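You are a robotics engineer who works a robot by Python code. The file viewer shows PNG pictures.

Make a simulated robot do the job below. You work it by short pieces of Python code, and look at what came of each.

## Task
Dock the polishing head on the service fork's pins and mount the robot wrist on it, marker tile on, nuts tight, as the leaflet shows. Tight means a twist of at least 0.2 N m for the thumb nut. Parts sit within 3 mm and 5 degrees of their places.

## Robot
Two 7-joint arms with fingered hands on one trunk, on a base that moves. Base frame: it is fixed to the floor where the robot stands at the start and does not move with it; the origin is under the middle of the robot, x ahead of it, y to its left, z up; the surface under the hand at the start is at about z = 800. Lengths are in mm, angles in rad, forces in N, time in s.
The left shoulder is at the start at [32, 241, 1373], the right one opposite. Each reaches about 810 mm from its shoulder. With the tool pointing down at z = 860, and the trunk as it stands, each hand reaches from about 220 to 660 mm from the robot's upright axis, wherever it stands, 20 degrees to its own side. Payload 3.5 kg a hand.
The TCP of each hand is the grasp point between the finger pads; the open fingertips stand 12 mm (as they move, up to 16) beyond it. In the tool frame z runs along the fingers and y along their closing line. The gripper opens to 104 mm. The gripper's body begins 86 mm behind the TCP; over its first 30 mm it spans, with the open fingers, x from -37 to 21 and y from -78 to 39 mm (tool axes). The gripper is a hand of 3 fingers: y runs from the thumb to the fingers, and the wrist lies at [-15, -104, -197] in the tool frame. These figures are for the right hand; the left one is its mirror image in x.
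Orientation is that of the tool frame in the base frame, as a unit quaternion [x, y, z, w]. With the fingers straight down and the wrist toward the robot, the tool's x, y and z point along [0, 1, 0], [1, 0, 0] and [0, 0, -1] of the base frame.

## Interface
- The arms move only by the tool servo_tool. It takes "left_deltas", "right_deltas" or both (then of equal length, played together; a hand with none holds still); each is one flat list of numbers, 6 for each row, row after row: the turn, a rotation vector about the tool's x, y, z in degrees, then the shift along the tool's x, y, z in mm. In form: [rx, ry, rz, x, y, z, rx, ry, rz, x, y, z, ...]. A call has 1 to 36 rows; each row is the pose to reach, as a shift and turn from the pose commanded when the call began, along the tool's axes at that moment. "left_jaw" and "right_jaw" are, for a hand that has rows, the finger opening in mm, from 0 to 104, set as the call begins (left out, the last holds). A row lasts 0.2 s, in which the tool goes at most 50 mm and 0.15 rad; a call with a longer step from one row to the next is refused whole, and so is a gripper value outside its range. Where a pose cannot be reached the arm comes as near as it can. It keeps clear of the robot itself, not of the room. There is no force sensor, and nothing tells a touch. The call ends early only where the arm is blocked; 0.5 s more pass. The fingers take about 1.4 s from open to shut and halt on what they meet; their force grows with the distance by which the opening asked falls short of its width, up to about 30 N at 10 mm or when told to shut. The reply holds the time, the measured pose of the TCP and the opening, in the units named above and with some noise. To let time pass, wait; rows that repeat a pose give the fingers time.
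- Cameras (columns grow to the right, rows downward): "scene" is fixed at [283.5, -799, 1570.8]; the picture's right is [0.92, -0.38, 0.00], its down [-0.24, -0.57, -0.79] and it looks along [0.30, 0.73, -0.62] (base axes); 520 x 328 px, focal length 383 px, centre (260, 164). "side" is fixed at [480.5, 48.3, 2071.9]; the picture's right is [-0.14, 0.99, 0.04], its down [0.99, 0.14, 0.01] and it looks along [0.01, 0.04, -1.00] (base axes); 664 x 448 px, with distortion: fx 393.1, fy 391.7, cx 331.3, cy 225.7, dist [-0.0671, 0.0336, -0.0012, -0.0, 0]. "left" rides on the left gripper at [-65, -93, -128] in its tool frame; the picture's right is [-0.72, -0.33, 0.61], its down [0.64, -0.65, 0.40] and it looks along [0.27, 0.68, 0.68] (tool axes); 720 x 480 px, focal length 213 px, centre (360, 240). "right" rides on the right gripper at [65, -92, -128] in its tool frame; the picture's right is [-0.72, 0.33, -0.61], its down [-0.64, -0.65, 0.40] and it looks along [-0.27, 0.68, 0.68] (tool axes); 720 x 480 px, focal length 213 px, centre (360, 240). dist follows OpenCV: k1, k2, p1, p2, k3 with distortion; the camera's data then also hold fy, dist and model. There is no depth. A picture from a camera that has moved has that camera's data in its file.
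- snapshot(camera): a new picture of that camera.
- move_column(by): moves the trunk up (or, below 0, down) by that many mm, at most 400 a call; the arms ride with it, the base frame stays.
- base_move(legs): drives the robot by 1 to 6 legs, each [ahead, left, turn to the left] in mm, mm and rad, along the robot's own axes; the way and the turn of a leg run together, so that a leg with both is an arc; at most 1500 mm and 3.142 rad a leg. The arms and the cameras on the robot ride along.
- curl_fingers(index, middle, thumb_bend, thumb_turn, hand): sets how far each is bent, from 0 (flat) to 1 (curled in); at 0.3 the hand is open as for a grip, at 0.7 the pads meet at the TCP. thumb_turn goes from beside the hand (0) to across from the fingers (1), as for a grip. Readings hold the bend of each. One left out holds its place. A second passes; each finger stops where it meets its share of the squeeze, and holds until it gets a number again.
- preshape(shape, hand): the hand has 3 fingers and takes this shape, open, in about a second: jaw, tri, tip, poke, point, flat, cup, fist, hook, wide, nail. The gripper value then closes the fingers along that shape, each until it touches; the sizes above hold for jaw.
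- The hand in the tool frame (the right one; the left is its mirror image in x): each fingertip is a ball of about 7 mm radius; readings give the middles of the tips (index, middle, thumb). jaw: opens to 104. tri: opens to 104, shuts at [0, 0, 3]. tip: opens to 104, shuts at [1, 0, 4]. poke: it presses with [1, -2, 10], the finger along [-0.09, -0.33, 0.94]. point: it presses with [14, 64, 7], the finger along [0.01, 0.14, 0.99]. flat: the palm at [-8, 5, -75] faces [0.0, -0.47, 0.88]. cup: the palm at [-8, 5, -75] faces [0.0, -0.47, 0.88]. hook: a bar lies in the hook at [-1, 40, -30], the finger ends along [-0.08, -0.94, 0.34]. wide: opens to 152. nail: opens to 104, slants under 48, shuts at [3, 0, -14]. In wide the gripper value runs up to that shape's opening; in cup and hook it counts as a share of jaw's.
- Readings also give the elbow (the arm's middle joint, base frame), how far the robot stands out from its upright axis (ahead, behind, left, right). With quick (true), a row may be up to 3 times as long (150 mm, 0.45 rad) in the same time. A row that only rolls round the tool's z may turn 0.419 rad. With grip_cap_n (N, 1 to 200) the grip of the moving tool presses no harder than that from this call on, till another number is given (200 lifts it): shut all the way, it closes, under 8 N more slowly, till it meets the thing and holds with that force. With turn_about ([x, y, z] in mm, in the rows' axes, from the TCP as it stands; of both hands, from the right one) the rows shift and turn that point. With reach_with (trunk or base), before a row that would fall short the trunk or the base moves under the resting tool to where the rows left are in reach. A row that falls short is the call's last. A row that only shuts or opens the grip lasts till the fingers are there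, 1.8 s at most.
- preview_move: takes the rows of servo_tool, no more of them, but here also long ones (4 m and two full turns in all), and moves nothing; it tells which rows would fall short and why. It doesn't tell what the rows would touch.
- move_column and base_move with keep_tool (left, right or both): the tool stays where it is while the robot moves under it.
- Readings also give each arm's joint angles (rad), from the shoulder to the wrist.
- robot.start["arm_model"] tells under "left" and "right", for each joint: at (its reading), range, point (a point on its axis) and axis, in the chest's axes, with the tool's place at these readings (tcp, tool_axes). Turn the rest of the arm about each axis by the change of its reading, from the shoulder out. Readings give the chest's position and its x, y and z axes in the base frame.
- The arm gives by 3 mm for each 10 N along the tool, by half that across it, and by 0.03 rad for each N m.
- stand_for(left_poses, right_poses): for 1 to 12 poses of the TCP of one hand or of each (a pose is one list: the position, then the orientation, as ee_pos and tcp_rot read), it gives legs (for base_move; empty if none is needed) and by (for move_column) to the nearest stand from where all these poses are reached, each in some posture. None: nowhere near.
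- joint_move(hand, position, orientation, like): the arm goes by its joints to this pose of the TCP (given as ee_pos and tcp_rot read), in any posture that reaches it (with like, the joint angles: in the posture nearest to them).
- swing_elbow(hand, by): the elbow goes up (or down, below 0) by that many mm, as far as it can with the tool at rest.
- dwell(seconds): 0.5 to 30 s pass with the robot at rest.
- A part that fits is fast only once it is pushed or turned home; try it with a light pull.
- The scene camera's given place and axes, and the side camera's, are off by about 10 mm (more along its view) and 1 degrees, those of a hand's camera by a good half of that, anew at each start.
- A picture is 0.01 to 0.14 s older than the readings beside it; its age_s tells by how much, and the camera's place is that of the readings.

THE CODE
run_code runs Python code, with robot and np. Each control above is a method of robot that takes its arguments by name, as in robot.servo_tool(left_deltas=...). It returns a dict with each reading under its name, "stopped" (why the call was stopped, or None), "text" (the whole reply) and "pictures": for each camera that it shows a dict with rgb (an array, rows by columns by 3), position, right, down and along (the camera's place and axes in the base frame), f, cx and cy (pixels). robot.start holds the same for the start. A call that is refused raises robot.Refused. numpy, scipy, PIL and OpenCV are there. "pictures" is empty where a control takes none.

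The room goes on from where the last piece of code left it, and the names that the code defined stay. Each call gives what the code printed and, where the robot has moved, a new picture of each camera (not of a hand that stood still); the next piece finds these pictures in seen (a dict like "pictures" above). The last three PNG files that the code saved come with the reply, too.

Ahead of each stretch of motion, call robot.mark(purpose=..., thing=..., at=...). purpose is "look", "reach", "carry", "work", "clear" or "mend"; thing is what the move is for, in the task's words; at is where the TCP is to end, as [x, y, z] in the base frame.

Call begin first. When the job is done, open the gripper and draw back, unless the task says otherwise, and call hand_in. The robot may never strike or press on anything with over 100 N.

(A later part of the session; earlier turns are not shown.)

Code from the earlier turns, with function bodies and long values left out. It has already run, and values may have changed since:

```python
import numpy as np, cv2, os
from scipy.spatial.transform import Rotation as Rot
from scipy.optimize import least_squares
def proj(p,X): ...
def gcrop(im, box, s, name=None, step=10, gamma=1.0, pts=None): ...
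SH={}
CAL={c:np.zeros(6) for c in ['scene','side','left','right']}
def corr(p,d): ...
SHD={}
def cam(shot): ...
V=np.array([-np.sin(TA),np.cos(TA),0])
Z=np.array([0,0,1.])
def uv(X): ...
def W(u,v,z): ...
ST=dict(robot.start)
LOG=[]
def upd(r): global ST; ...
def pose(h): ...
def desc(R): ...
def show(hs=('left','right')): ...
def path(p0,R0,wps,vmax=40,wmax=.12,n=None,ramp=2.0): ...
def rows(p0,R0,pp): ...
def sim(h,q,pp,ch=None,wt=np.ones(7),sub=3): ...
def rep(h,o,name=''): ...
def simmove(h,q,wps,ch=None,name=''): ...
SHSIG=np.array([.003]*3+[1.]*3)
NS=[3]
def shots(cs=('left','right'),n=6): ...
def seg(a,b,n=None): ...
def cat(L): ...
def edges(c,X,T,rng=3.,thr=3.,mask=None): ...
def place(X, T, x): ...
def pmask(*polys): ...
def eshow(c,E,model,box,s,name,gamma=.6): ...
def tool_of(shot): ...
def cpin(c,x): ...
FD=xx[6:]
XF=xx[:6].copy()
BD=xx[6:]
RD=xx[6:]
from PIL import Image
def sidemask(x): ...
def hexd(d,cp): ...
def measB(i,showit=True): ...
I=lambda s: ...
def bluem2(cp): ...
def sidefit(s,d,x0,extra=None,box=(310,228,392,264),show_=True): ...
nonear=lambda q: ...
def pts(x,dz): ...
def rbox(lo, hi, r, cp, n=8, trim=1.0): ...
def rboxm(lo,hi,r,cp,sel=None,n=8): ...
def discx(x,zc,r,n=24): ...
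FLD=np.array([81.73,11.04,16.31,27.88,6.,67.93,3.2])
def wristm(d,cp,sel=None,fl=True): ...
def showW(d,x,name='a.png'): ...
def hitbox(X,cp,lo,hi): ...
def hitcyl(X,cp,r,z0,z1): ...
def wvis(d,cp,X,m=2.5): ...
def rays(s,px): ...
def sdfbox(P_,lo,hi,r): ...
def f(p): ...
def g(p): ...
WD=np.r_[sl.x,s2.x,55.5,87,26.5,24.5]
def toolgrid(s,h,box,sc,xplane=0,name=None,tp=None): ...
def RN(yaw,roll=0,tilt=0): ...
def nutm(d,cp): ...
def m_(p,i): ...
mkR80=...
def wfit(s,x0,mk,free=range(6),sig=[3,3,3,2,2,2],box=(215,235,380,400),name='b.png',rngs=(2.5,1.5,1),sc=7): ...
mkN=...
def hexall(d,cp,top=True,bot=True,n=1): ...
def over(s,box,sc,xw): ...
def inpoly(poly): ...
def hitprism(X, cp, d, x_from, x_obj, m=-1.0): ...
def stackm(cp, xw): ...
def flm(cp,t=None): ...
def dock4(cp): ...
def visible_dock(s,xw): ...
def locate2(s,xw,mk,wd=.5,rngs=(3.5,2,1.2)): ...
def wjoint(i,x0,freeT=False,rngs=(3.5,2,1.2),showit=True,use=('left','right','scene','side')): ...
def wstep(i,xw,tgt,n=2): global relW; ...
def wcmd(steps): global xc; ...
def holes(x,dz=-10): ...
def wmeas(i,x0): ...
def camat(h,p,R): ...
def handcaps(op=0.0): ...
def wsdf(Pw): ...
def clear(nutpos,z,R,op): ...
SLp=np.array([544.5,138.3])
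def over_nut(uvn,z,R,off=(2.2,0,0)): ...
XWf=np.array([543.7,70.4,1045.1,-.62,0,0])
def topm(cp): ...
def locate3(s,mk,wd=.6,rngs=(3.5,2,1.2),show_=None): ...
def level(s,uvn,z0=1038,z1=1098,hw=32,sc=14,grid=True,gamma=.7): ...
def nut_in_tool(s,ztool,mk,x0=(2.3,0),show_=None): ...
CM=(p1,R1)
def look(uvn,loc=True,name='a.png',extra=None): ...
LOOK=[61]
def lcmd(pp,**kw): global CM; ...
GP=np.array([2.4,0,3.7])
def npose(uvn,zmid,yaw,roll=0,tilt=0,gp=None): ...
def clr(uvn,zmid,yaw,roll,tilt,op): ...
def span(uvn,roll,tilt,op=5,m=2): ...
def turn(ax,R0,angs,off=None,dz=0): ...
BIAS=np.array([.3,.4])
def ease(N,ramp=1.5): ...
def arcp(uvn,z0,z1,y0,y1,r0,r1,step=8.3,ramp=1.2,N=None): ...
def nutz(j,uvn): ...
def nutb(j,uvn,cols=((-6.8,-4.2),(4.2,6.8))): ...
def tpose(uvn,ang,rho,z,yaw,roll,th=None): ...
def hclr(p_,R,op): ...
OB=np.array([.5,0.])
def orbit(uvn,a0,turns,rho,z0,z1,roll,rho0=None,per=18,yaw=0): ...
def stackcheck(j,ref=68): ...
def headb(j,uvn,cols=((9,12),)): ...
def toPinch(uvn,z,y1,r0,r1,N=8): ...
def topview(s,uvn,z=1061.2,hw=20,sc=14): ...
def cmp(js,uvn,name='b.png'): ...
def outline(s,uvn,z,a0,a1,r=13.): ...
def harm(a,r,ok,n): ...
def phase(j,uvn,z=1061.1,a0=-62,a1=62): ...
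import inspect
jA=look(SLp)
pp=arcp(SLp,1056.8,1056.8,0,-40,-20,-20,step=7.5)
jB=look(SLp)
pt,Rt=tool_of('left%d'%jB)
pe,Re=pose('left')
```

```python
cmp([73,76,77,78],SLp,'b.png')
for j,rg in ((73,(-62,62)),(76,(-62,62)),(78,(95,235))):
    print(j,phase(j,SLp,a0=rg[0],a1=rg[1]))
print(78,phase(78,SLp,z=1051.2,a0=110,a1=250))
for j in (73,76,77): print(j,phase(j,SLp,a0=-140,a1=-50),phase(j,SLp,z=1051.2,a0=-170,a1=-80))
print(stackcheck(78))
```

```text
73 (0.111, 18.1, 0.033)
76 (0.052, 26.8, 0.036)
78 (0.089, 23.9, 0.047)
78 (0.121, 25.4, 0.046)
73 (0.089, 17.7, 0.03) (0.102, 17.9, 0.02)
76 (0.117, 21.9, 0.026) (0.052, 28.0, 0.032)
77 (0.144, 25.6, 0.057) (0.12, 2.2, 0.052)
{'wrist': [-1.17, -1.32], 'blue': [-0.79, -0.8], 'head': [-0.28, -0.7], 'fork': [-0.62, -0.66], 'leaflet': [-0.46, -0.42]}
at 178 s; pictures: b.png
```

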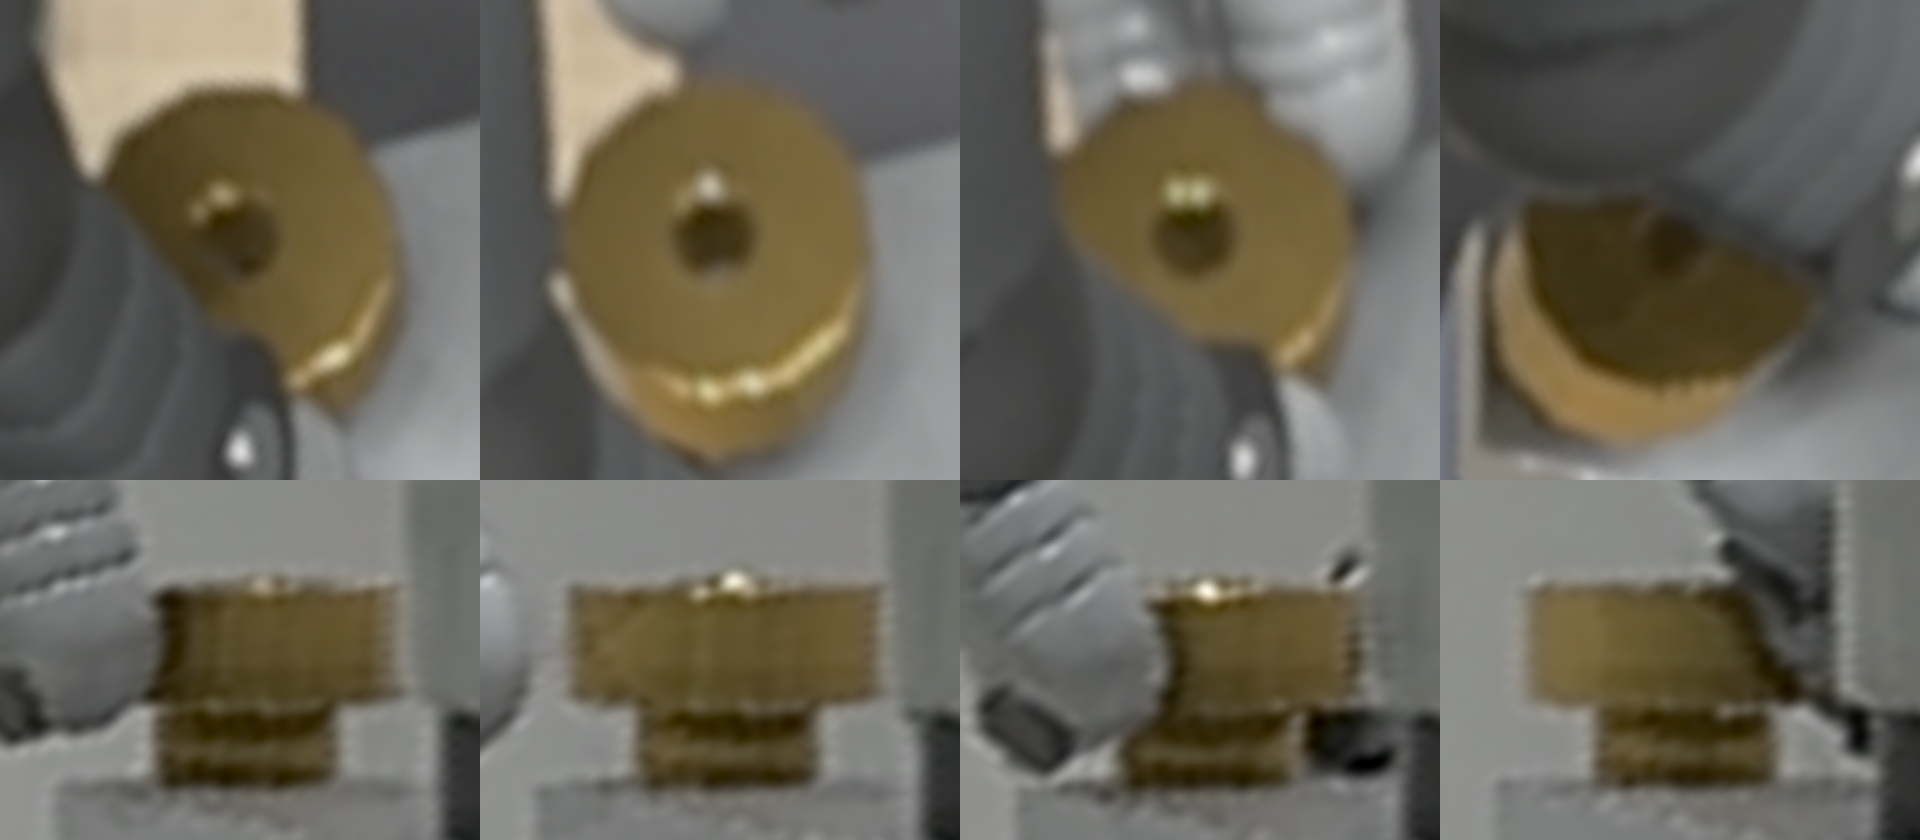

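```python
for j in LOOK[-10:]:
    pt,Rt=tool_of('left%d'%j); print(j,uv(pt),desc(Rt),'GP-nut',uv(pt+Rt@GP)-np.r_[SLp,0],'nut in tool',Rt.T@(W(*SLp,1056.1)-pt))
for L in LOG[-14:]:
    print(L.get('time_s'),L.get('left_gripper_width'),L.get('left_fingertips'),L.get('left_bend'))
print(LOG[-1].keys()); print(LOG[-1]['text'])
```

```text
69 [ 565.    137.84 1063.28] [  0.19  -0.04 -12.13] GP-nut [  20.5     1.11 1059.16] nut in tool [  2.02 -20.51   6.9 ]
70 [ 566.19  138.07 1062.69] [  0.21   0.   -12.12] GP-nut [  21.69    1.34 1058.57] nut in tool [  1.68 -21.69   6.38]
71 [ 567.14  136.61 1061.08] [  0.22   0.04 -12.16] GP-nut [  22.63   -0.13 1056.95] nut in tool [  2.79 -22.63   4.51]
72 [ 567.25  136.74 1061.05] [  0.25   0.1  -12.18] GP-nut [  22.74    0.01 1056.92] nut in tool [  2.67 -22.73   4.53]
73 [ 567.7   137.11 1060.77] [  0.26   0.14 -12.09] GP-nut [  23.18    0.38 1056.65] nut in tool [  2.26 -23.18   4.35]
74 [ 544.18  136.04 1059.8 ] [-29.9   -0.42 -20.24] GP-nut [   0.2    -1.43 1055.5 ] nut in tool [ 3.26 -0.88  2.73]
75 [ 543.79  135.57 1059.15] [-43.86  -0.27 -20.1 ] GP-nut [  -0.02   -2.04 1054.85] nut in tool [ 3.36 -1.4   2.01]
76 [ 545.9   136.03 1059.02] [  0.18   0.12 -20.37] GP-nut [   1.38   -1.31 1054.71] nut in tool [ 3.15 -1.38  1.95]
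77 [ 545.51  135.33 1058.76] [ -0.01   0.19 -20.3 ] GP-nut [   1.     -2.   1054.45] nut in tool [ 3.7  -1.01  1.47]
78 [ 548.24  130.61 1060.74] [-40.    -0.4  -20.47] GP-nut [   4.38   -6.98 1056.44] nut in tool [ 4.87 -7.84  3.08]
129.6 33.7 [[-5.4, 23.9, 4.0], [10.8, 24.3, 3.5], [-0.5, -25.8, 2.8]] [0.57, 0.57, 0.57, 1.0]
133.4 18.1 [[-7.2, 12.7, 3.5], [10.2, 16.2, 3.4], [-2.0, -18.1, 2.7]] [0.66, 0.63, 0.62, 1.0]
135.8 61.7 [[-6.0, 38.5, 3.8], [11.1, 38.3, 3.7], [0.8, -39.3, 3.6]] [0.47, 0.47, 0.46, 1.0]
139.9 61.2 [[-6.0, 38.5, 3.8], [11.1, 38.3, 3.7], [-0.5, -39.5, 2.6]] [0.47, 0.47, 0.46, 0.99]
144.1 64.0 [[-6.0, 38.5, 3.8], [11.1, 38.3, 3.7], [0.9, -39.5, 2.6]] [0.47, 0.47, 0.44, 1.0]
151.0 62.3 [[-6.0, 38.5, 3.8], [11.1, 38.3, 3.7], [0.8, -41.1, 3.1]] [0.47, 0.47, 0.46, 1.0]
158.0 64.5 [[-6.0, 38.5, 3.8], [11.1, 38.3, 3.7], [0.8, -41.1, 3.1]] [0.47, 0.47, 0.44, 1.0]
164.9 63.3 [[-6.0, 38.5, 3.8], [11.1, 38.3, 3.7], [1.6, -41.9, 2.8]] [0.47, 0.47, 0.45, 1.0]
167.1 36.5 [[-6.1, 24.1, 3.8], [11.1, 24.3, 3.1], [0.3, -26.3, 2.9]] [0.57, 0.57, 0.55, 1.0]
170.6 17.0 [[-9.1, 11.3, 2.8], [12.2, 16.4, 3.2], [-3.9, -16.5, 2.3]] [0.68, 0.64, 0.62, 1.0]
171.6 16.9 [[-9.1, 11.3, 2.8], [12.4, 15.4, 2.9], [-3.9, -16.5, 2.3]] [0.68, 0.65, 0.62, 1.0]
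174.7 47.3 [[-5.8, 31.1, 3.8], [11.1, 31.0, 3.5], [-0.4, -31.2, 2.3]] [0.52, 0.52, 0.53, 1.0]
176.3 18.7 [[-6.6, 12.8, 3.9], [10.5, 16.6, 3.7], [-0.1, -17.0, 3.7]] [0.66, 0.62, 0.62, 1.0]
178.1 4.9 [[-4.3, 7.3, 2.9], [9.4, 8.9, 2.9], [-11.8, 5.2, -3.2]] [0.71, 0.69, 0.75, 0.97]
dict_keys(['stopped', 'text', 'time_s', 'left_ee_pos', 'left_tcp_rot', 'left_gripper_width', 'left_shape', 'left_bend', 'left_fingertips', 'left_joint angles', 'left_elbow', 'right_ee_pos', 'right_tcp_rot', 'right_gripper_width', 'right_shape', 'right_bend', 'right_fingertips', 'right_joint angles', 'right_elbow', "left joints allow a turn about the tool's z of", 'trunk travel left (down, up)', 'robot x, y, heading', 'stands out', 'chest position', 'chest axes', 'cams'])
time_s: 178.1
left_ee_pos: [525.1, 204.8, 1062.0]
left_tcp_rot: [0.861, 0.478, -0.152, 0.089]
left_gripper_width: 4.9
left_shape: jaw
left_bend: [0.71, 0.69, 0.75, 0.97]
left_fingertips: [[-4.3, 7.3, 2.9], [9.4, 8.9, 2.9], [-11.8, 5.2, -3.2]]
left_joint angles: [0.822, 0.942, -0.902, 1.611, 1.529, -0.942, -0.049]
left_elbow: [223.9, 446.8, 1250.6]
right_ee_pos: [444.2, -75.2, 944.3]
right_tcp_rot: [0.234, 0.972, 0.001, -0.001]
right_gripper_width: 84.1
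right_shape: jaw
right_bend: [0.38, 0.38, 0.38, 0.98]
right_fingertips: [[5.8, 48.7, 4.5], [-11.2, 49.3, 3.5], [0.4, -49.3, 4.1]]
right_joint angles: [0.654, 0.538, -1.1, 1.735, 0.866, -0.937, -0.129]
right_elbow: [239.2, -398.2, 1161.2]
left joints allow a turn about the tool's z of: [1.396, -3.142]
trunk travel left (down, up): [-469.0, 285.0]
robot x, y, heading: [45.5, -23.5, -0.001]
stands out: [547.0, 240.0, 545.0, 447.0]
chest position: [52.2, -25.8, 1375.1]
chest axes: [[0.9995, 0.0013, -0.0328], [-0.0013, 1.0, 0.0012], [0.0328, -0.0012, 0.9995]]
at 178 s; pictures: none, as the robot has not moved
```

```python
print(FLD)
q=ST['left_joint angles']
for roll in(-65,-80):
  for y0,y1 in((70,35),(55,20),(40,5)):
    pg,Rg_=npose(SLp,1056,y0,roll,gp=np.array([0,0,3.]))
    wp=[(CM[0]+Z*18,RN(-30,-24)),(pg-Rg_[:,2]*40+Z*12,Rg_)]
    q1=simmove('left',q,wp,name='roll %d pre %d'%(roll,y0))
    q2=simmove('left',q1,[(pg,Rg_),npose(SLp,1056,y1,roll,gp=np.array([0,0,3.]))],name='    stroke to %d'%y1)
```

```text
[81.73 11.04 16.31 27.88 10.   67.93  3.2 ]
roll -65 pre 70 elbow vmax 461 zmin 1098 end elbow [ 119.  324. 1098.] wrist vmax 275 q [-0.05  0.47 -0.57  2.23 -0.78 -1.38  2.46] margin [1.1  0.87 1.67 0.2  1.34 0.63 0.54]
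    stroke to 35 elbow vmax 425 zmin 1093 end elbow [ 154.  425. 1175.] wrist vmax 232 q [ 0.02  0.9  -0.55  2.04 -0.38 -0.61  2.53] margin [1.12 0.83 1.99 0.32 2.08 0.64 0.47]
roll -65 pre 55 elbow vmax 466 zmin 1121 end elbow [  95.  368. 1121.] wrist vmax 280 q [-0.19  0.6  -0.36  2.27 -0.53 -1.02  2.36] margin [0.97 1.   1.67 0.23 1.34 0.99 0.65]
    stroke to 20 elbow vmax 443 zmin 1108 end elbow [ 169.  443. 1204.] wrist vmax 279 q [ 0.09  1.01 -0.57  1.91 -0.1  -0.24  2.32] margin [0.99 0.93 2.   0.27 2.29 1.   0.64]
roll -65 pre 40 elbow vmax 470 zmin 1148 end elbow [  91.  404. 1148.] wrist vmax 290 q [-0.25  0.73 -0.18  2.21 -0.18 -0.66  2.16] margin [0.9  1.13 1.67 0.3  1.34 1.07 0.84]
    stroke to 5 elbow vmax 455 zmin 1128 end elbow [ 217.  455. 1254.] wrist vmax 316 q [ 0.52  1.16 -1.05  1.72  0.25  0.12  2.1 ] margin [0.92 1.04 1.51 0.33 2.6  1.35 0.85]
roll -80 pre 70 elbow vmax 463 zmin 1083 end elbow [  19.  211. 1083.] wrist vmax 279 q [-0.34  0.01 -0.2   2.08 -1.22 -0.68  2.62] margin [0.82 0.41 1.67 0.28 1.34 1.07 0.38]
    stroke to 35 elbow vmax 362 zmin 1076 end elbow [  95.  362. 1117.] wrist vmax 242 q [-0.18  0.57 -0.23  1.89 -0.66 -0.2   2.63] margin [0.84 0.39 2.34 0.47 1.61 1.33 0.34]
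roll -80 pre 55 elbow vmax 467 zmin 1087 end elbow [  12.  235. 1087.] wrist vmax 287 q [-0.37  0.06  0.01  2.11 -0.6  -0.34  2.12] margin [0.78 0.46 1.67 0.34 1.34 1.07 0.88]
    stroke to 20 elbow vmax 405 zmin 1079 end elbow [ 134.  405. 1151.] wrist vmax 290 q [-0.07  0.77 -0.33  1.75 -0.16  0.08  2.31] margin [0.8  0.4  2.23 0.44 2.21 1.67 0.69]
roll -80 pre 40 elbow vmax 470 zmin 1105 end elbow [  40.  325. 1105.] wrist vmax 301 q [-0.35  0.38  0.02  2.04  0.01 -0.21  1.82] margin [0.8  0.78 1.67 0.44 1.34 1.07 1.18]
    stroke to 5 elbow vmax 435 zmin 1091 end elbow [ 201.  435. 1209.] wrist vmax 328 q [ 0.31  1.01 -0.82  1.54  0.21  0.4   2.16] margin [0.83 0.71 1.75 0.5  2.6  1.6  0.84]
at 178 s; pictures: none, as the robot has not moved
```

```python
GS=np.array([0,0,3.])
pg,Rg_=npose(SLp,1056,68,-70,gp=GS)
pre=(pg-Rg_[:,2]*42+Z*8,Rg_)
p1=(CM[0]+Z*3,CM[1])
wp=[(CM[0]+Z*20+V*6,RN(-26,-25)),(W(532,152,1088),RN(22,-46)),pre]
pp=[CM,p1]+path(*p1,wp,vmax=30,wmax=.135,ramp=1.5)
print(len(pp),uv(pre[0])); print([hclr(*p,13) for p in pp]); print('open',hclr(*pre,45),hclr(pg,Rg_,12))
o=sim('left',ST['left_joint angles'],pp); rep('left',o); print([round(uv(b[3])[1]) for a,b in o])
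print(robot.preview_move(left_deltas=rows(*CM,pp))['text'])
print(BD,RD,FD,XF)
```

```text
19 [ 505.29  154.14 1079.39]
[9.2, 8.1, 10.0, 16.1, 23.1, 29.4, 35.1, 39.7, 43.8, 44.3, 41.9, 39.7, 38.1, 37.0, 36.4, 36.3, 36.7, 37.3, 37.6]
open 29.7 6.8
 elbow vmax 463 zmin 1095 end elbow [  88.  320. 1095.] wrist vmax 280 q [-0.16  0.43 -0.49  2.2  -0.87 -1.18  2.54] margin [0.99 0.83 1.67 0.24 1.33 0.83 0.46]
[415, 416, 419, 428, 437, 445, 452, 457, 461, 463, 461, 455, 445, 429, 408, 383, 355, 329, 320]
every row is in reach
left fingertips at the last pose, as now bent (base frame): [[487.0, 227.0, 1081.0], [482.0, 230.0, 1067.0], [483.0, 225.0, 1090.0]]
[81.73 11.04 16.31 27.88 19.   67.93  3.06] [81.85 10.86 15.31 28.12  8.33 67.95  2.78] [  55.59   86.33   72.2   126.7   -41.9    14.37    3.18   71.42   66.75  144.84 -174.27 -116.     -3.92   10.97] [543.87  70.37 950.62   0.06   0.     0.  ]
at 178 s; pictures: scene, side
```

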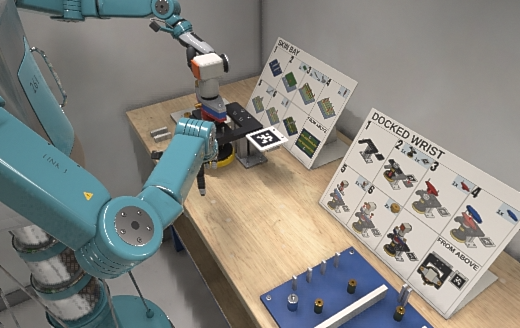

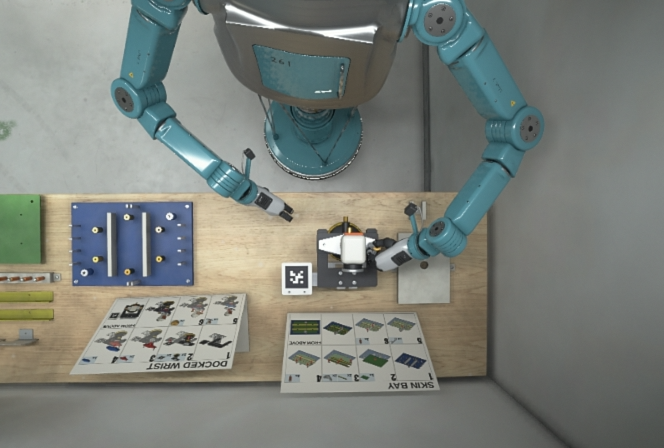

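```python
robot.mark(purpose='mend',thing='first thumb nut: take it from the side after the thumb slid off',at=[float(x) for x in pre[0]])
r=lcmd(pp,left_jaw=46); show(['left']); print(ST['left_fingertips'])
r=upd(robot.preshape(shape='tip',hand='left')); print(r['text'])
```

```text
left uvz [ 506.44  151.69 1079.2 ] yaw,tilt,roll [ 67.97   0.   -69.97] w 46.6 elbow [  82.64  309.21 1090.4 ] q [-0.178, 0.375, -0.452, 2.187, -0.888, -1.14, 2.503]
t 183.1 base [45.5, -23.5, -0.001] chest [50.8, -23.6, 1374.6] [0.9995, 0.0013, -0.032]
[[-5.6, 29.8, 3.9], [10.8, 30.3, 4.1], [0.4, -30.9, 3.1]]
time_s: 184.0
left_ee_pos: [480.4, 220.5, 1079.4]
left_tcp_rot: [0.1, 0.813, -0.07, 0.569]
left_gripper_width: 94.1
left_shape: tip
left_bend: [0.31, 0.91, 0.35, 0.98]
left_fingertips: [[0.1, 56.1, 2.9], [8.5, -2.4, -42.5], [0.0, -58.7, 2.2]]
left_joint angles: [-0.178, 0.375, -0.452, 2.189, -0.888, -1.14, 2.501]
left_elbow: [38.8, 317.7, 1090.4]
right_ee_pos: [442.5, -75.2, 946.8]
right_tcp_rot: [0.234, 0.972, 0.001, -0.001]
right_gripper_width: 84.1
right_shape: jaw
right_bend: [0.38, 0.38, 0.38, 0.98]
right_fingertips: [[5.8, 48.7, 4.5], [-11.2, 49.3, 3.5], [0.4, -49.3, 4.1]]
right_joint angles: [0.654, 0.538, -1.1, 1.735, 0.866, -0.937, -0.129]
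right_elbow: [239.2, -398.2, 1161.2]
trunk travel left (down, up): [-469.0, 285.0]
robot x, y, heading: [45.5, -23.5, -0.001]
stands out: [467.0, 240.0, 409.0, 446.0]
chest position: [50.8, -23.8, 1374.6]
chest axes: [[0.9995, 0.0013, -0.032], [-0.0013, 1.0, 0.0], [0.032, 0.0001, 0.9995]]
at 184 s; pictures: scene, left, side
```

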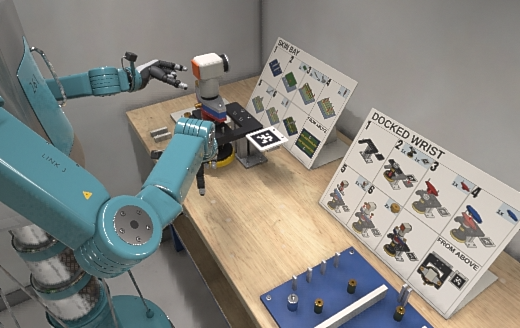

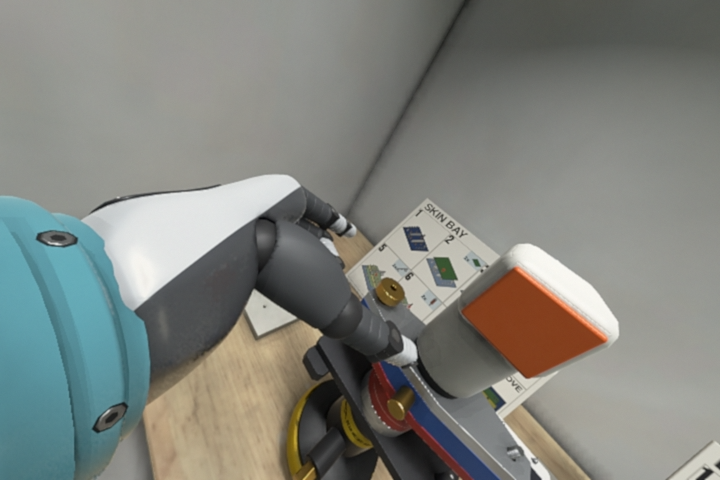

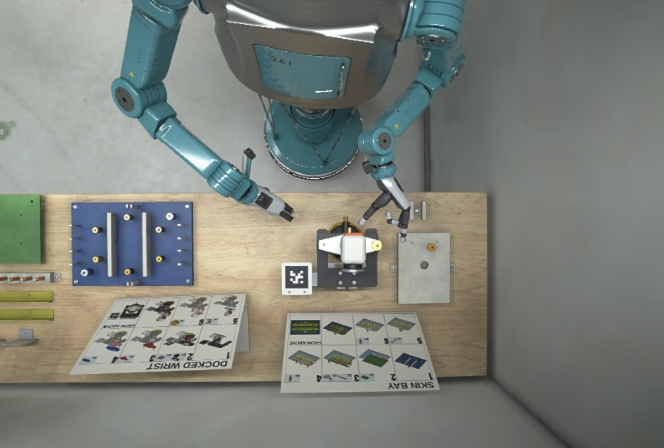

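```python
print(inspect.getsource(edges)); print(type(mkN)); 
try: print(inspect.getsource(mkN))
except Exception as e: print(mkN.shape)
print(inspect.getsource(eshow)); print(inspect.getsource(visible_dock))
j=NS[0]; shots(('left','right'),6)
Image.fromarray(gcrop(I('left%d'%j),(280,180,640,480),4,None,20,.7)).save('a.png')
```

```text
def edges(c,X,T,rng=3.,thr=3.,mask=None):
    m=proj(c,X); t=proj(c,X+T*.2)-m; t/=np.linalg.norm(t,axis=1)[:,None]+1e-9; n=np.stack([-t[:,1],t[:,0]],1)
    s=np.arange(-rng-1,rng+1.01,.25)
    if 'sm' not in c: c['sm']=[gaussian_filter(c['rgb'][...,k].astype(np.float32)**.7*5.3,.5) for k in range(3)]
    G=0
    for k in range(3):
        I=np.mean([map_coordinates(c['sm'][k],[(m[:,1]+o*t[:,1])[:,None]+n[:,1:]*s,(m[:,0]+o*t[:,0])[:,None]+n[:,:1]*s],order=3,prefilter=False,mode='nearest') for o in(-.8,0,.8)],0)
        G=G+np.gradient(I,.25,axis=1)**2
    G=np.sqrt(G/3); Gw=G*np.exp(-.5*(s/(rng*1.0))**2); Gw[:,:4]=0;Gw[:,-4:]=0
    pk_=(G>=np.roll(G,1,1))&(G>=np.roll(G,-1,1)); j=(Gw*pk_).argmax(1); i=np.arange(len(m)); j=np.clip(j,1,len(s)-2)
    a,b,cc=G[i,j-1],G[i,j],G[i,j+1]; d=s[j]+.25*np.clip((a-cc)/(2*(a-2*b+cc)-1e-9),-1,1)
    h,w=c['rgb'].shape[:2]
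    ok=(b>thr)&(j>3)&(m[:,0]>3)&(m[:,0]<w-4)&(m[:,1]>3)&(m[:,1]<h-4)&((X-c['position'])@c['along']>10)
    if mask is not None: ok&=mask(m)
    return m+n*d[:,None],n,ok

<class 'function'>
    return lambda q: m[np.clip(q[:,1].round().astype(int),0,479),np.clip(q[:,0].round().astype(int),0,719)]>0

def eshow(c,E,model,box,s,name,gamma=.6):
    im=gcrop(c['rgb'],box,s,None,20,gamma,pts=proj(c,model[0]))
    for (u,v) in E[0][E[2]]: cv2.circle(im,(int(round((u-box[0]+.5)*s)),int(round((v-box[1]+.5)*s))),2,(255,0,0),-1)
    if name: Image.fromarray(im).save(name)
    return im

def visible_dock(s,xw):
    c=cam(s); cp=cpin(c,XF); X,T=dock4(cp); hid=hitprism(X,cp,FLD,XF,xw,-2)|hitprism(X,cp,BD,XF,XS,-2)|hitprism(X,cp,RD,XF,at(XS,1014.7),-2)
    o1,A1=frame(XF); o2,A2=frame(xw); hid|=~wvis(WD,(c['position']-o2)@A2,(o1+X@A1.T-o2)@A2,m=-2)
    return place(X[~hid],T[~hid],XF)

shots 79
at 186 s; pictures: a.png
```

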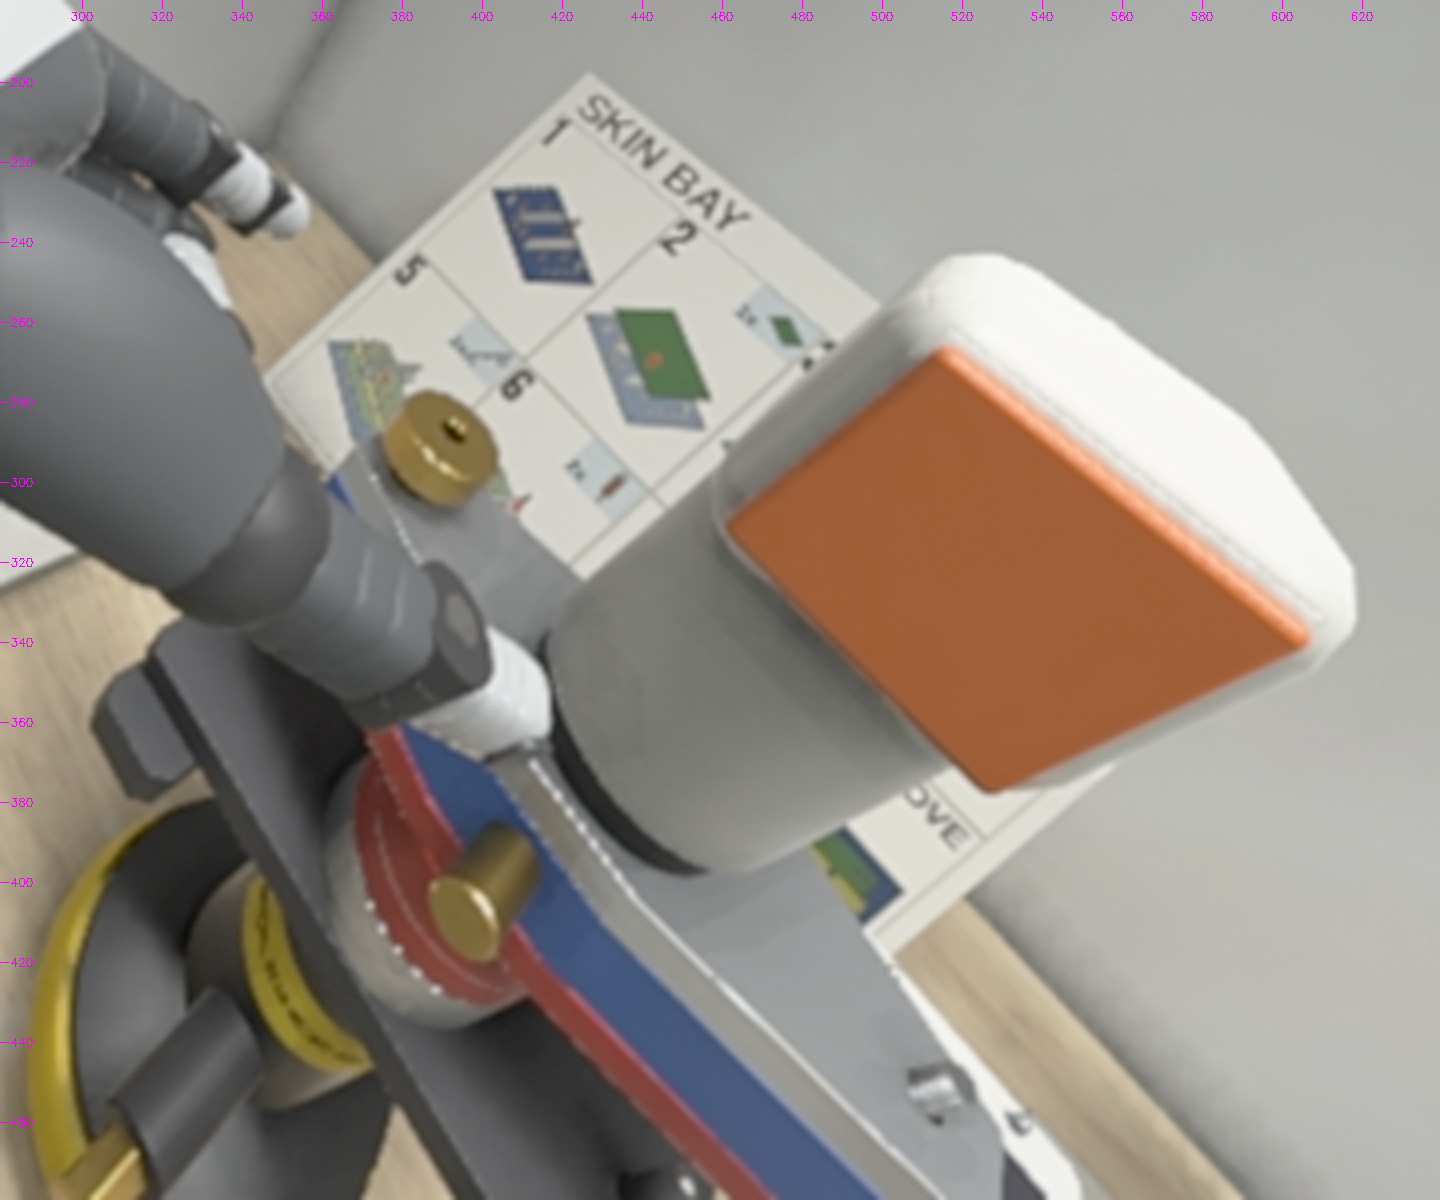

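```python
def locate4(s,mk,nuts=(SLp,),wd=.5,rngs=(5,3,2,1.2),show_=None):
    c,p=SH[s]; cp=cpin(cam(s),XWf); d_=WD; xo,ho,zo0,zo1=d_[6:10]
    Xo,To=cat([seg(np.array([xo,-ho+2,z]),np.array([xo,ho-2,z]),10) for z in(zo0,zo1)]+[seg(np.array([xo,y,zo0+2]),np.array([xo,y,zo1-2]),8) for y in(ho,-ho)])
    Xs,Ts=topm(cp); keep=np.ones(len(Xs),bool)
    for n_ in nuts: keep&=np.hypot(*(np.array([uv(q)[:2] for q in place(Xs,Ts,XWf)[0]])-n_).T)>9
    L_=[place(Xs[keep],Ts[keep],XWf),place(Xo,To,XWf)]
    for n_ in nuts: x=np.r_[n_,1061.1,0,0,0]; L_.append(place(*nutm([12.86,10,2.67],cpin(cam(s),x)),x))
    Xd,Td=visible_dock(s,XWf); X=np.vstack([l[0] for l in L_]+[Xd]); T=np.vstack([l[1] for l in L_]+[Td]); w=np.r_[np.ones(len(X)-len(Xd)),np.full(len(Xd),wd)]
    d=SHD.get(s,np.zeros(6)).copy()
    for rng in rngs:
        cc=corr(p,CAL[c]+d); e,n,ok=edges(cc,X,T,rng,3.,mk)
        f=lambda d:np.concatenate([(((proj(corr(p,CAL[c]+d),X)-e)*n).sum(1)*w)[ok]/.5,np.repeat(d/SHSIG,4)/2])
        sl=least_squares(f,d,loss='soft_l1',x_scale=SHSIG); d=sl.x
    SHD[s]=d; print('locate',s,np.degrees(d[:3]),d[3:],'n',ok.sum(),'med',round(np.median(np.abs(sl.fun))*.5,2))
    if show_: eshow(cam(s),(e,n,ok),(X,T),*show_)
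mkS=pmask([[(0,160),(300,160),(362,225),(345,268),(368,305),(400,318),(422,350),(418,372),(395,374),(340,342),(250,300),(150,330),(150,479),(0,479)]])
locate4('left79',mkS,show_=((280,220,640,480),4,'a.png'))
pt,Rt=tool_of('left79'); print(uv(pt),desc(Rt),'cmd',uv(CM[0]),'nut in tool',Rt.T@(W(*SLp,1056.1)-pt),'cmd',CM[1].T@(W(*SLp,1056.1)-CM[0]))
```

```text
locate left79 [-0.17 -0.06 -0.27] [-0.24  0.65  1.71] n 227 med 0.25
[ 506.28  152.78 1077.09] [ 67.97   0.1  -70.02] cmd [ 505.29  154.14 1079.39] nut in tool [ 5.76  1.02 45.57] cmd [ 7.42 -0.   47.7 ]
at 186 s; pictures: a.png
```

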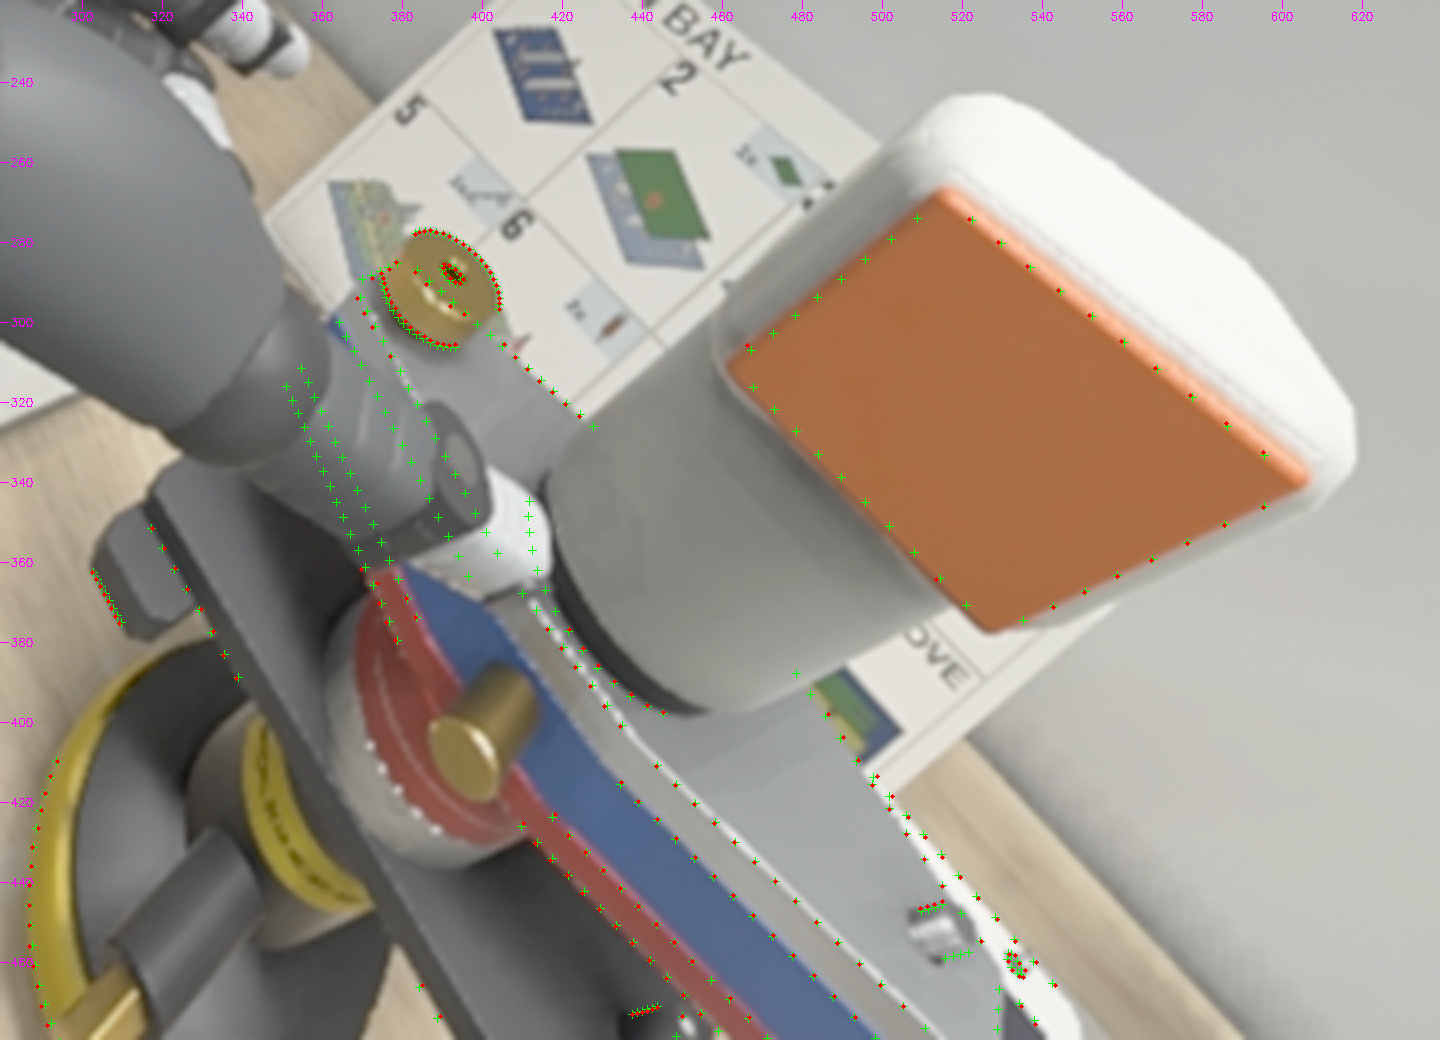

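```python
SB=np.array([-1.0,1.4,2.3])
def spose(uvn,yaw,roll=-70,z=1056.4,sb=None):
    sb=SB if sb is None else sb
    return npose(uvn+sb[:2],z+sb[2],yaw,roll,gp=GS)
pg,Rg_=spose(SLp,68)
pp=[(CM[0]+(pg-CM[0])*s,Rg_) for s in(.03,.12,.28,.5,.72,.9,.98,1)]
robot.mark(purpose='reach',thing='first thumb nut, from the side',at=[float(x) for x in pg])
r=lcmd(pp,left_jaw=38); print(ST['left_gripper_width'],ST['left_fingertips'])
mkS2=pmask([[(0,160),(300,160),(362,225),(372,262),(350,275),(372,285),(392,300),(392,322),(370,330),(320,325),(250,300),(150,330),(150,479),(0,479)]])
def look2(uvn,mk=None,nuts=(SLp,),name='a.png',h='left'):
    import io,contextlib
    j=NS[0]; shots(('left','right'),6)
    SHD['left%d'%j]=SHD['left79'].copy(); locate4('left%d'%j,mk or mkS2,nuts,rngs=(4,2.5,1.2),show_=((280,220,640,480),4,'c.png'))
    with contextlib.redirect_stdout(io.StringIO()):
        prev=LOOK[-1]; SH['right%d'%j]=('right',{**SH['right%d'%prev][1],'rgb':SH['right%d'%j][1]['rgb']}); SH['right%d'%j][1].pop('sm',None); SHD['right%d'%j]=SHD['right%d'%prev].copy(); locate3('right%d'%j,mkR80,rngs=(3,2,1.2))
    LOOK.append(j); pt,Rt=tool_of('left%d'%j)
    print('tool',uv(pt),desc(Rt),'d pos',uv(pt)-uv(CM[0]),'d rot',np.degrees(Rot.from_matrix(Rt@CM[1].T).as_rotvec()),'nut in tool',Rt.T@(W(*uvn,1056.1)-pt),'w',ST['left_gripper_width'],ST['left_fingertips'],'t',ST['time_s'])
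    a=level('right%d'%j,uvn,z0=1038,z1=1088,hw=30); b=gcrop(I('left%d'%j),(325,235,425,335),7,None,20,.7)
    Image.fromarray(np.hstack([a[:700],b[:700]])).save(name); return j
j80=look2(SLp)
```

```text
37.0 [[0.1, 27.1, 4.4], [9.2, -3.5, -46.8], [0.6, -27.0, 2.7]]
shots 80
locate left80 [-0.23 -0.06 -0.22] [-0.47  0.21  0.43] n 204 med 0.25
tool [ 541.58  139.69 1057.5 ] [ 67.84   0.13 -69.97] d pos [ 0.69 -1.06 -2.22] d rot [-0.35  0.12 -0.16] nut in tool [ 0.21 -0.18  3.52] w 37.0 [[0.1, 27.1, 4.4], [9.2, -3.5, -46.8], [0.6, -27.0, 2.7]] t 188.4
at 188 s; pictures: scene, left, side, c.png, a.png
```

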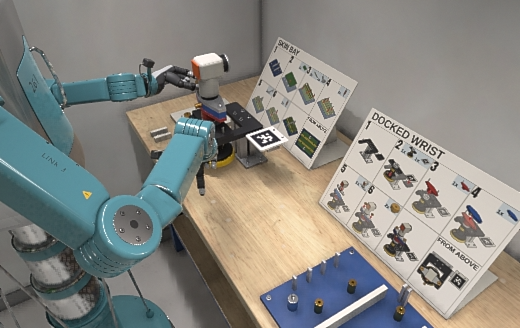

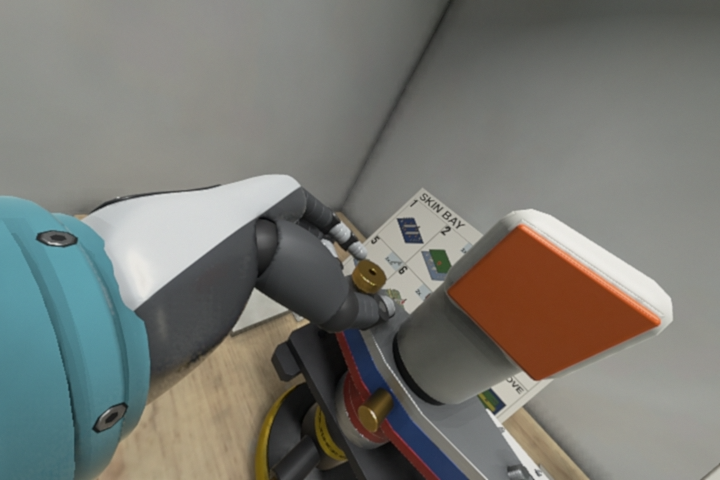

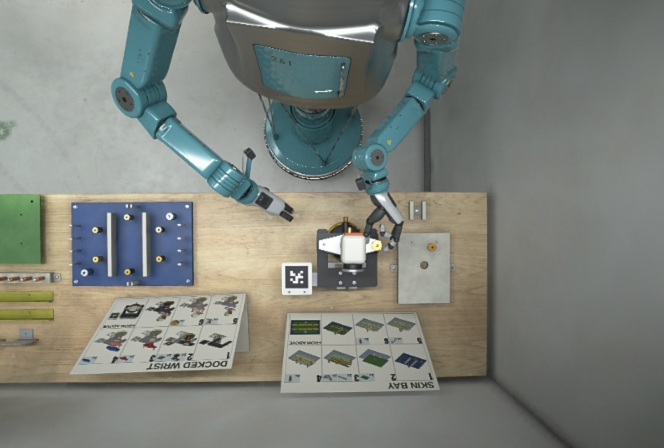

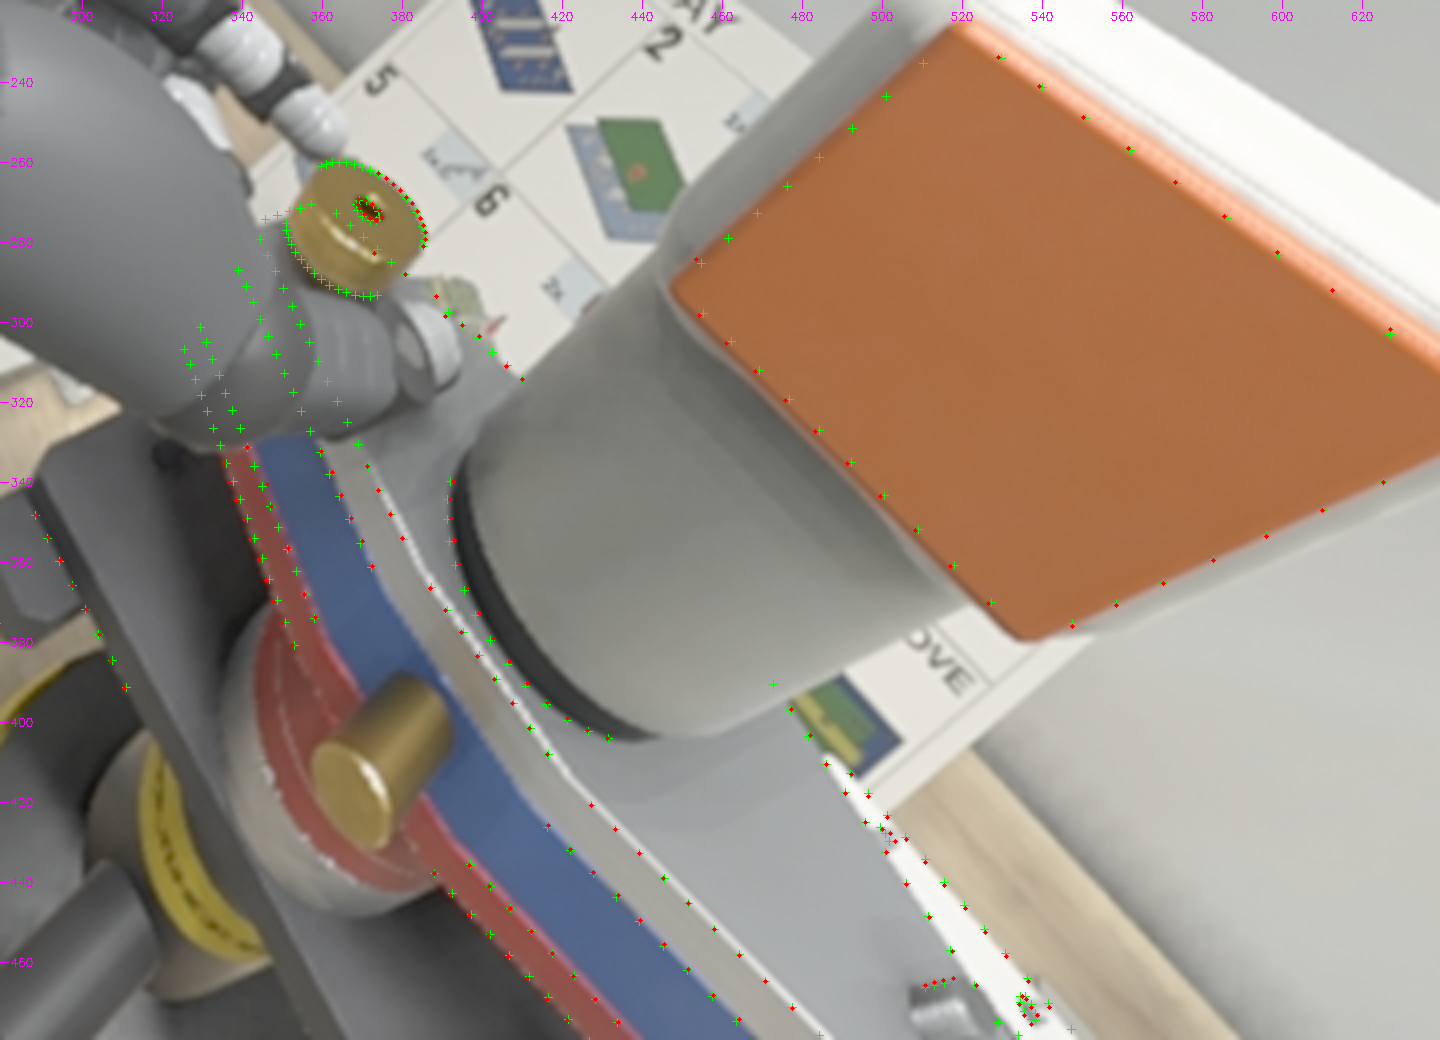

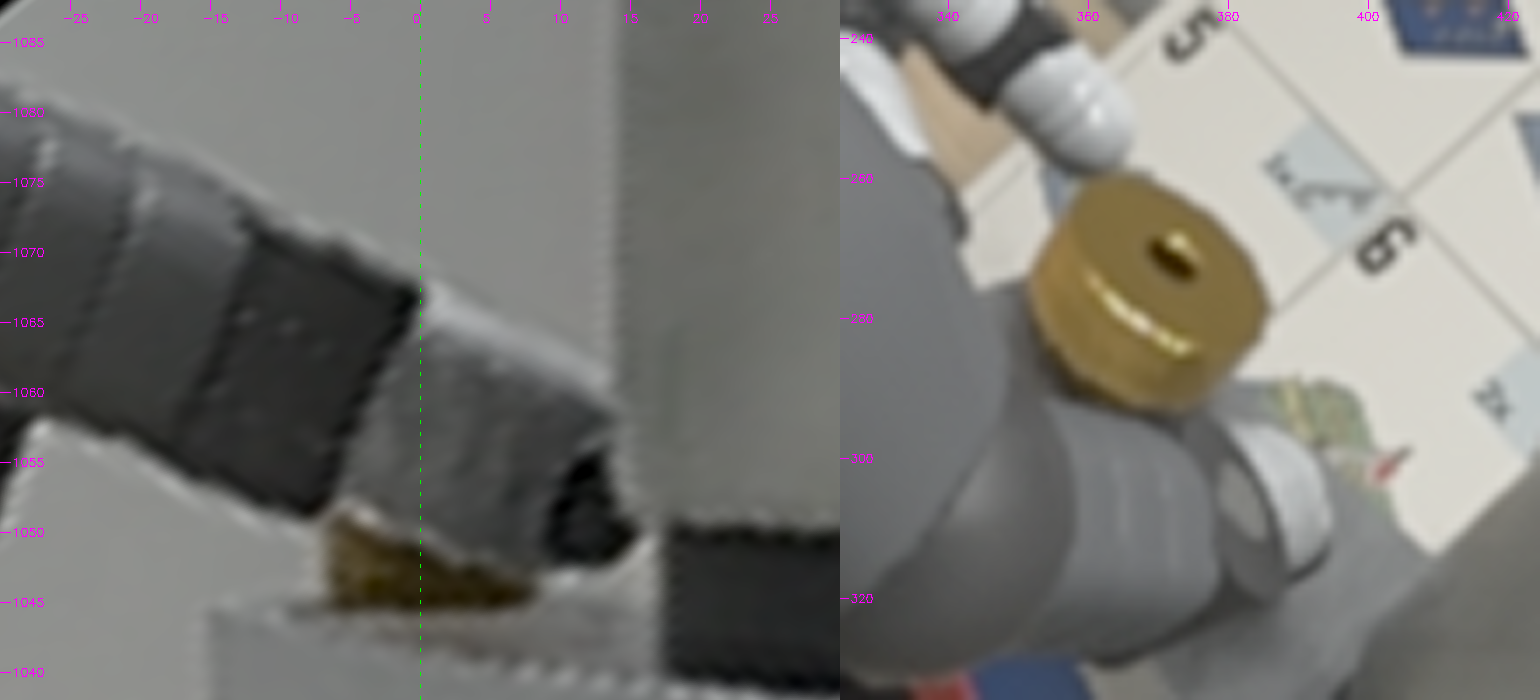

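```python
for j in(79,80): print(j,phase(j,SLp,a0=-30,a1=90),phase(j,SLp,z=1051.2,a0=150,a1=270))
robot.mark(purpose='work',thing='first thumb nut: tighten',at=[float(x) for x in spose(SLp,54)[0]])
r=lcmd([CM],left_jaw=0,grip_cap_n=200)
mkS2=pmask([[(0,160),(300,160),(362,225),(372,262),(352,272),(356,292),(380,290),(396,300),(396,322),(370,332),(320,330),(250,300),(150,330),(150,479),(0,479)]])
j81=look2(SLp,name='b.png'); print(ST['left_joint angles'])
pp=[spose(SLp,68-14*s) for s in ease(4,1.5)]
r=lcmd(pp)
j82=look2(SLp); print(ST['left_joint angles'])
for j in(j81,j82): print(j,phase(j,SLp,a0=-40,a1=40),phase(j,SLp,z=1051.2,a0=140,a1=200))
```

```text
79 (0.077, 14.9, 0.051) (0.037, 5.7, 0.044)
80 (0.124, 17.3, 0.082) (0.142, 16.7, 0.07)
shots 81
locate left81 [-0.31 -0.08 -0.14] [-0.13  0.9   1.14] n 201 med 0.26
tool [ 542.37  140.01 1057.36] [ 67.87   0.13 -69.93] d pos [ 1.49 -0.75 -2.37] d rot [-0.34  0.16 -0.13] nut in tool [ 0.29 -0.77  2.89] w 15.5 [[-0.1, 16.8, 5.4], [8.4, -4.4, -53.1], [-0.2, -17.1, 2.6]] t 190.0
[-0.066, 0.326, -0.466, 2.016, -0.89, -1.089, 2.538]
shots 82
locate left82 [-0.22  0.15 -0.11] [0.44 1.58 0.94] n 256 med 0.37
tool [ 543.04  141.04 1057.42] [ 53.93   0.1  -70.16] d pos [ 1.82 -0.31 -2.3 ] d rot [-0.33 -0.   -0.06] nut in tool [ 0.3  -1.35  3.08] w 15.4 [[-0.2, 16.9, 4.0], [9.2, -3.1, -58.1], [0.3, -17.5, 2.9]] t 191.5
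[-0.094, 0.534, -0.44, 2.056, -0.686, -0.871, 2.532]
81 (0.177, 16.2, 0.032) (0.204, 20.1, 0.017)
82 (0.128, 2.4, 0.023) (0.389, 27.7, 0.038)
at 192 s; pictures: scene, left, side, b.png, c.png, a.png
```

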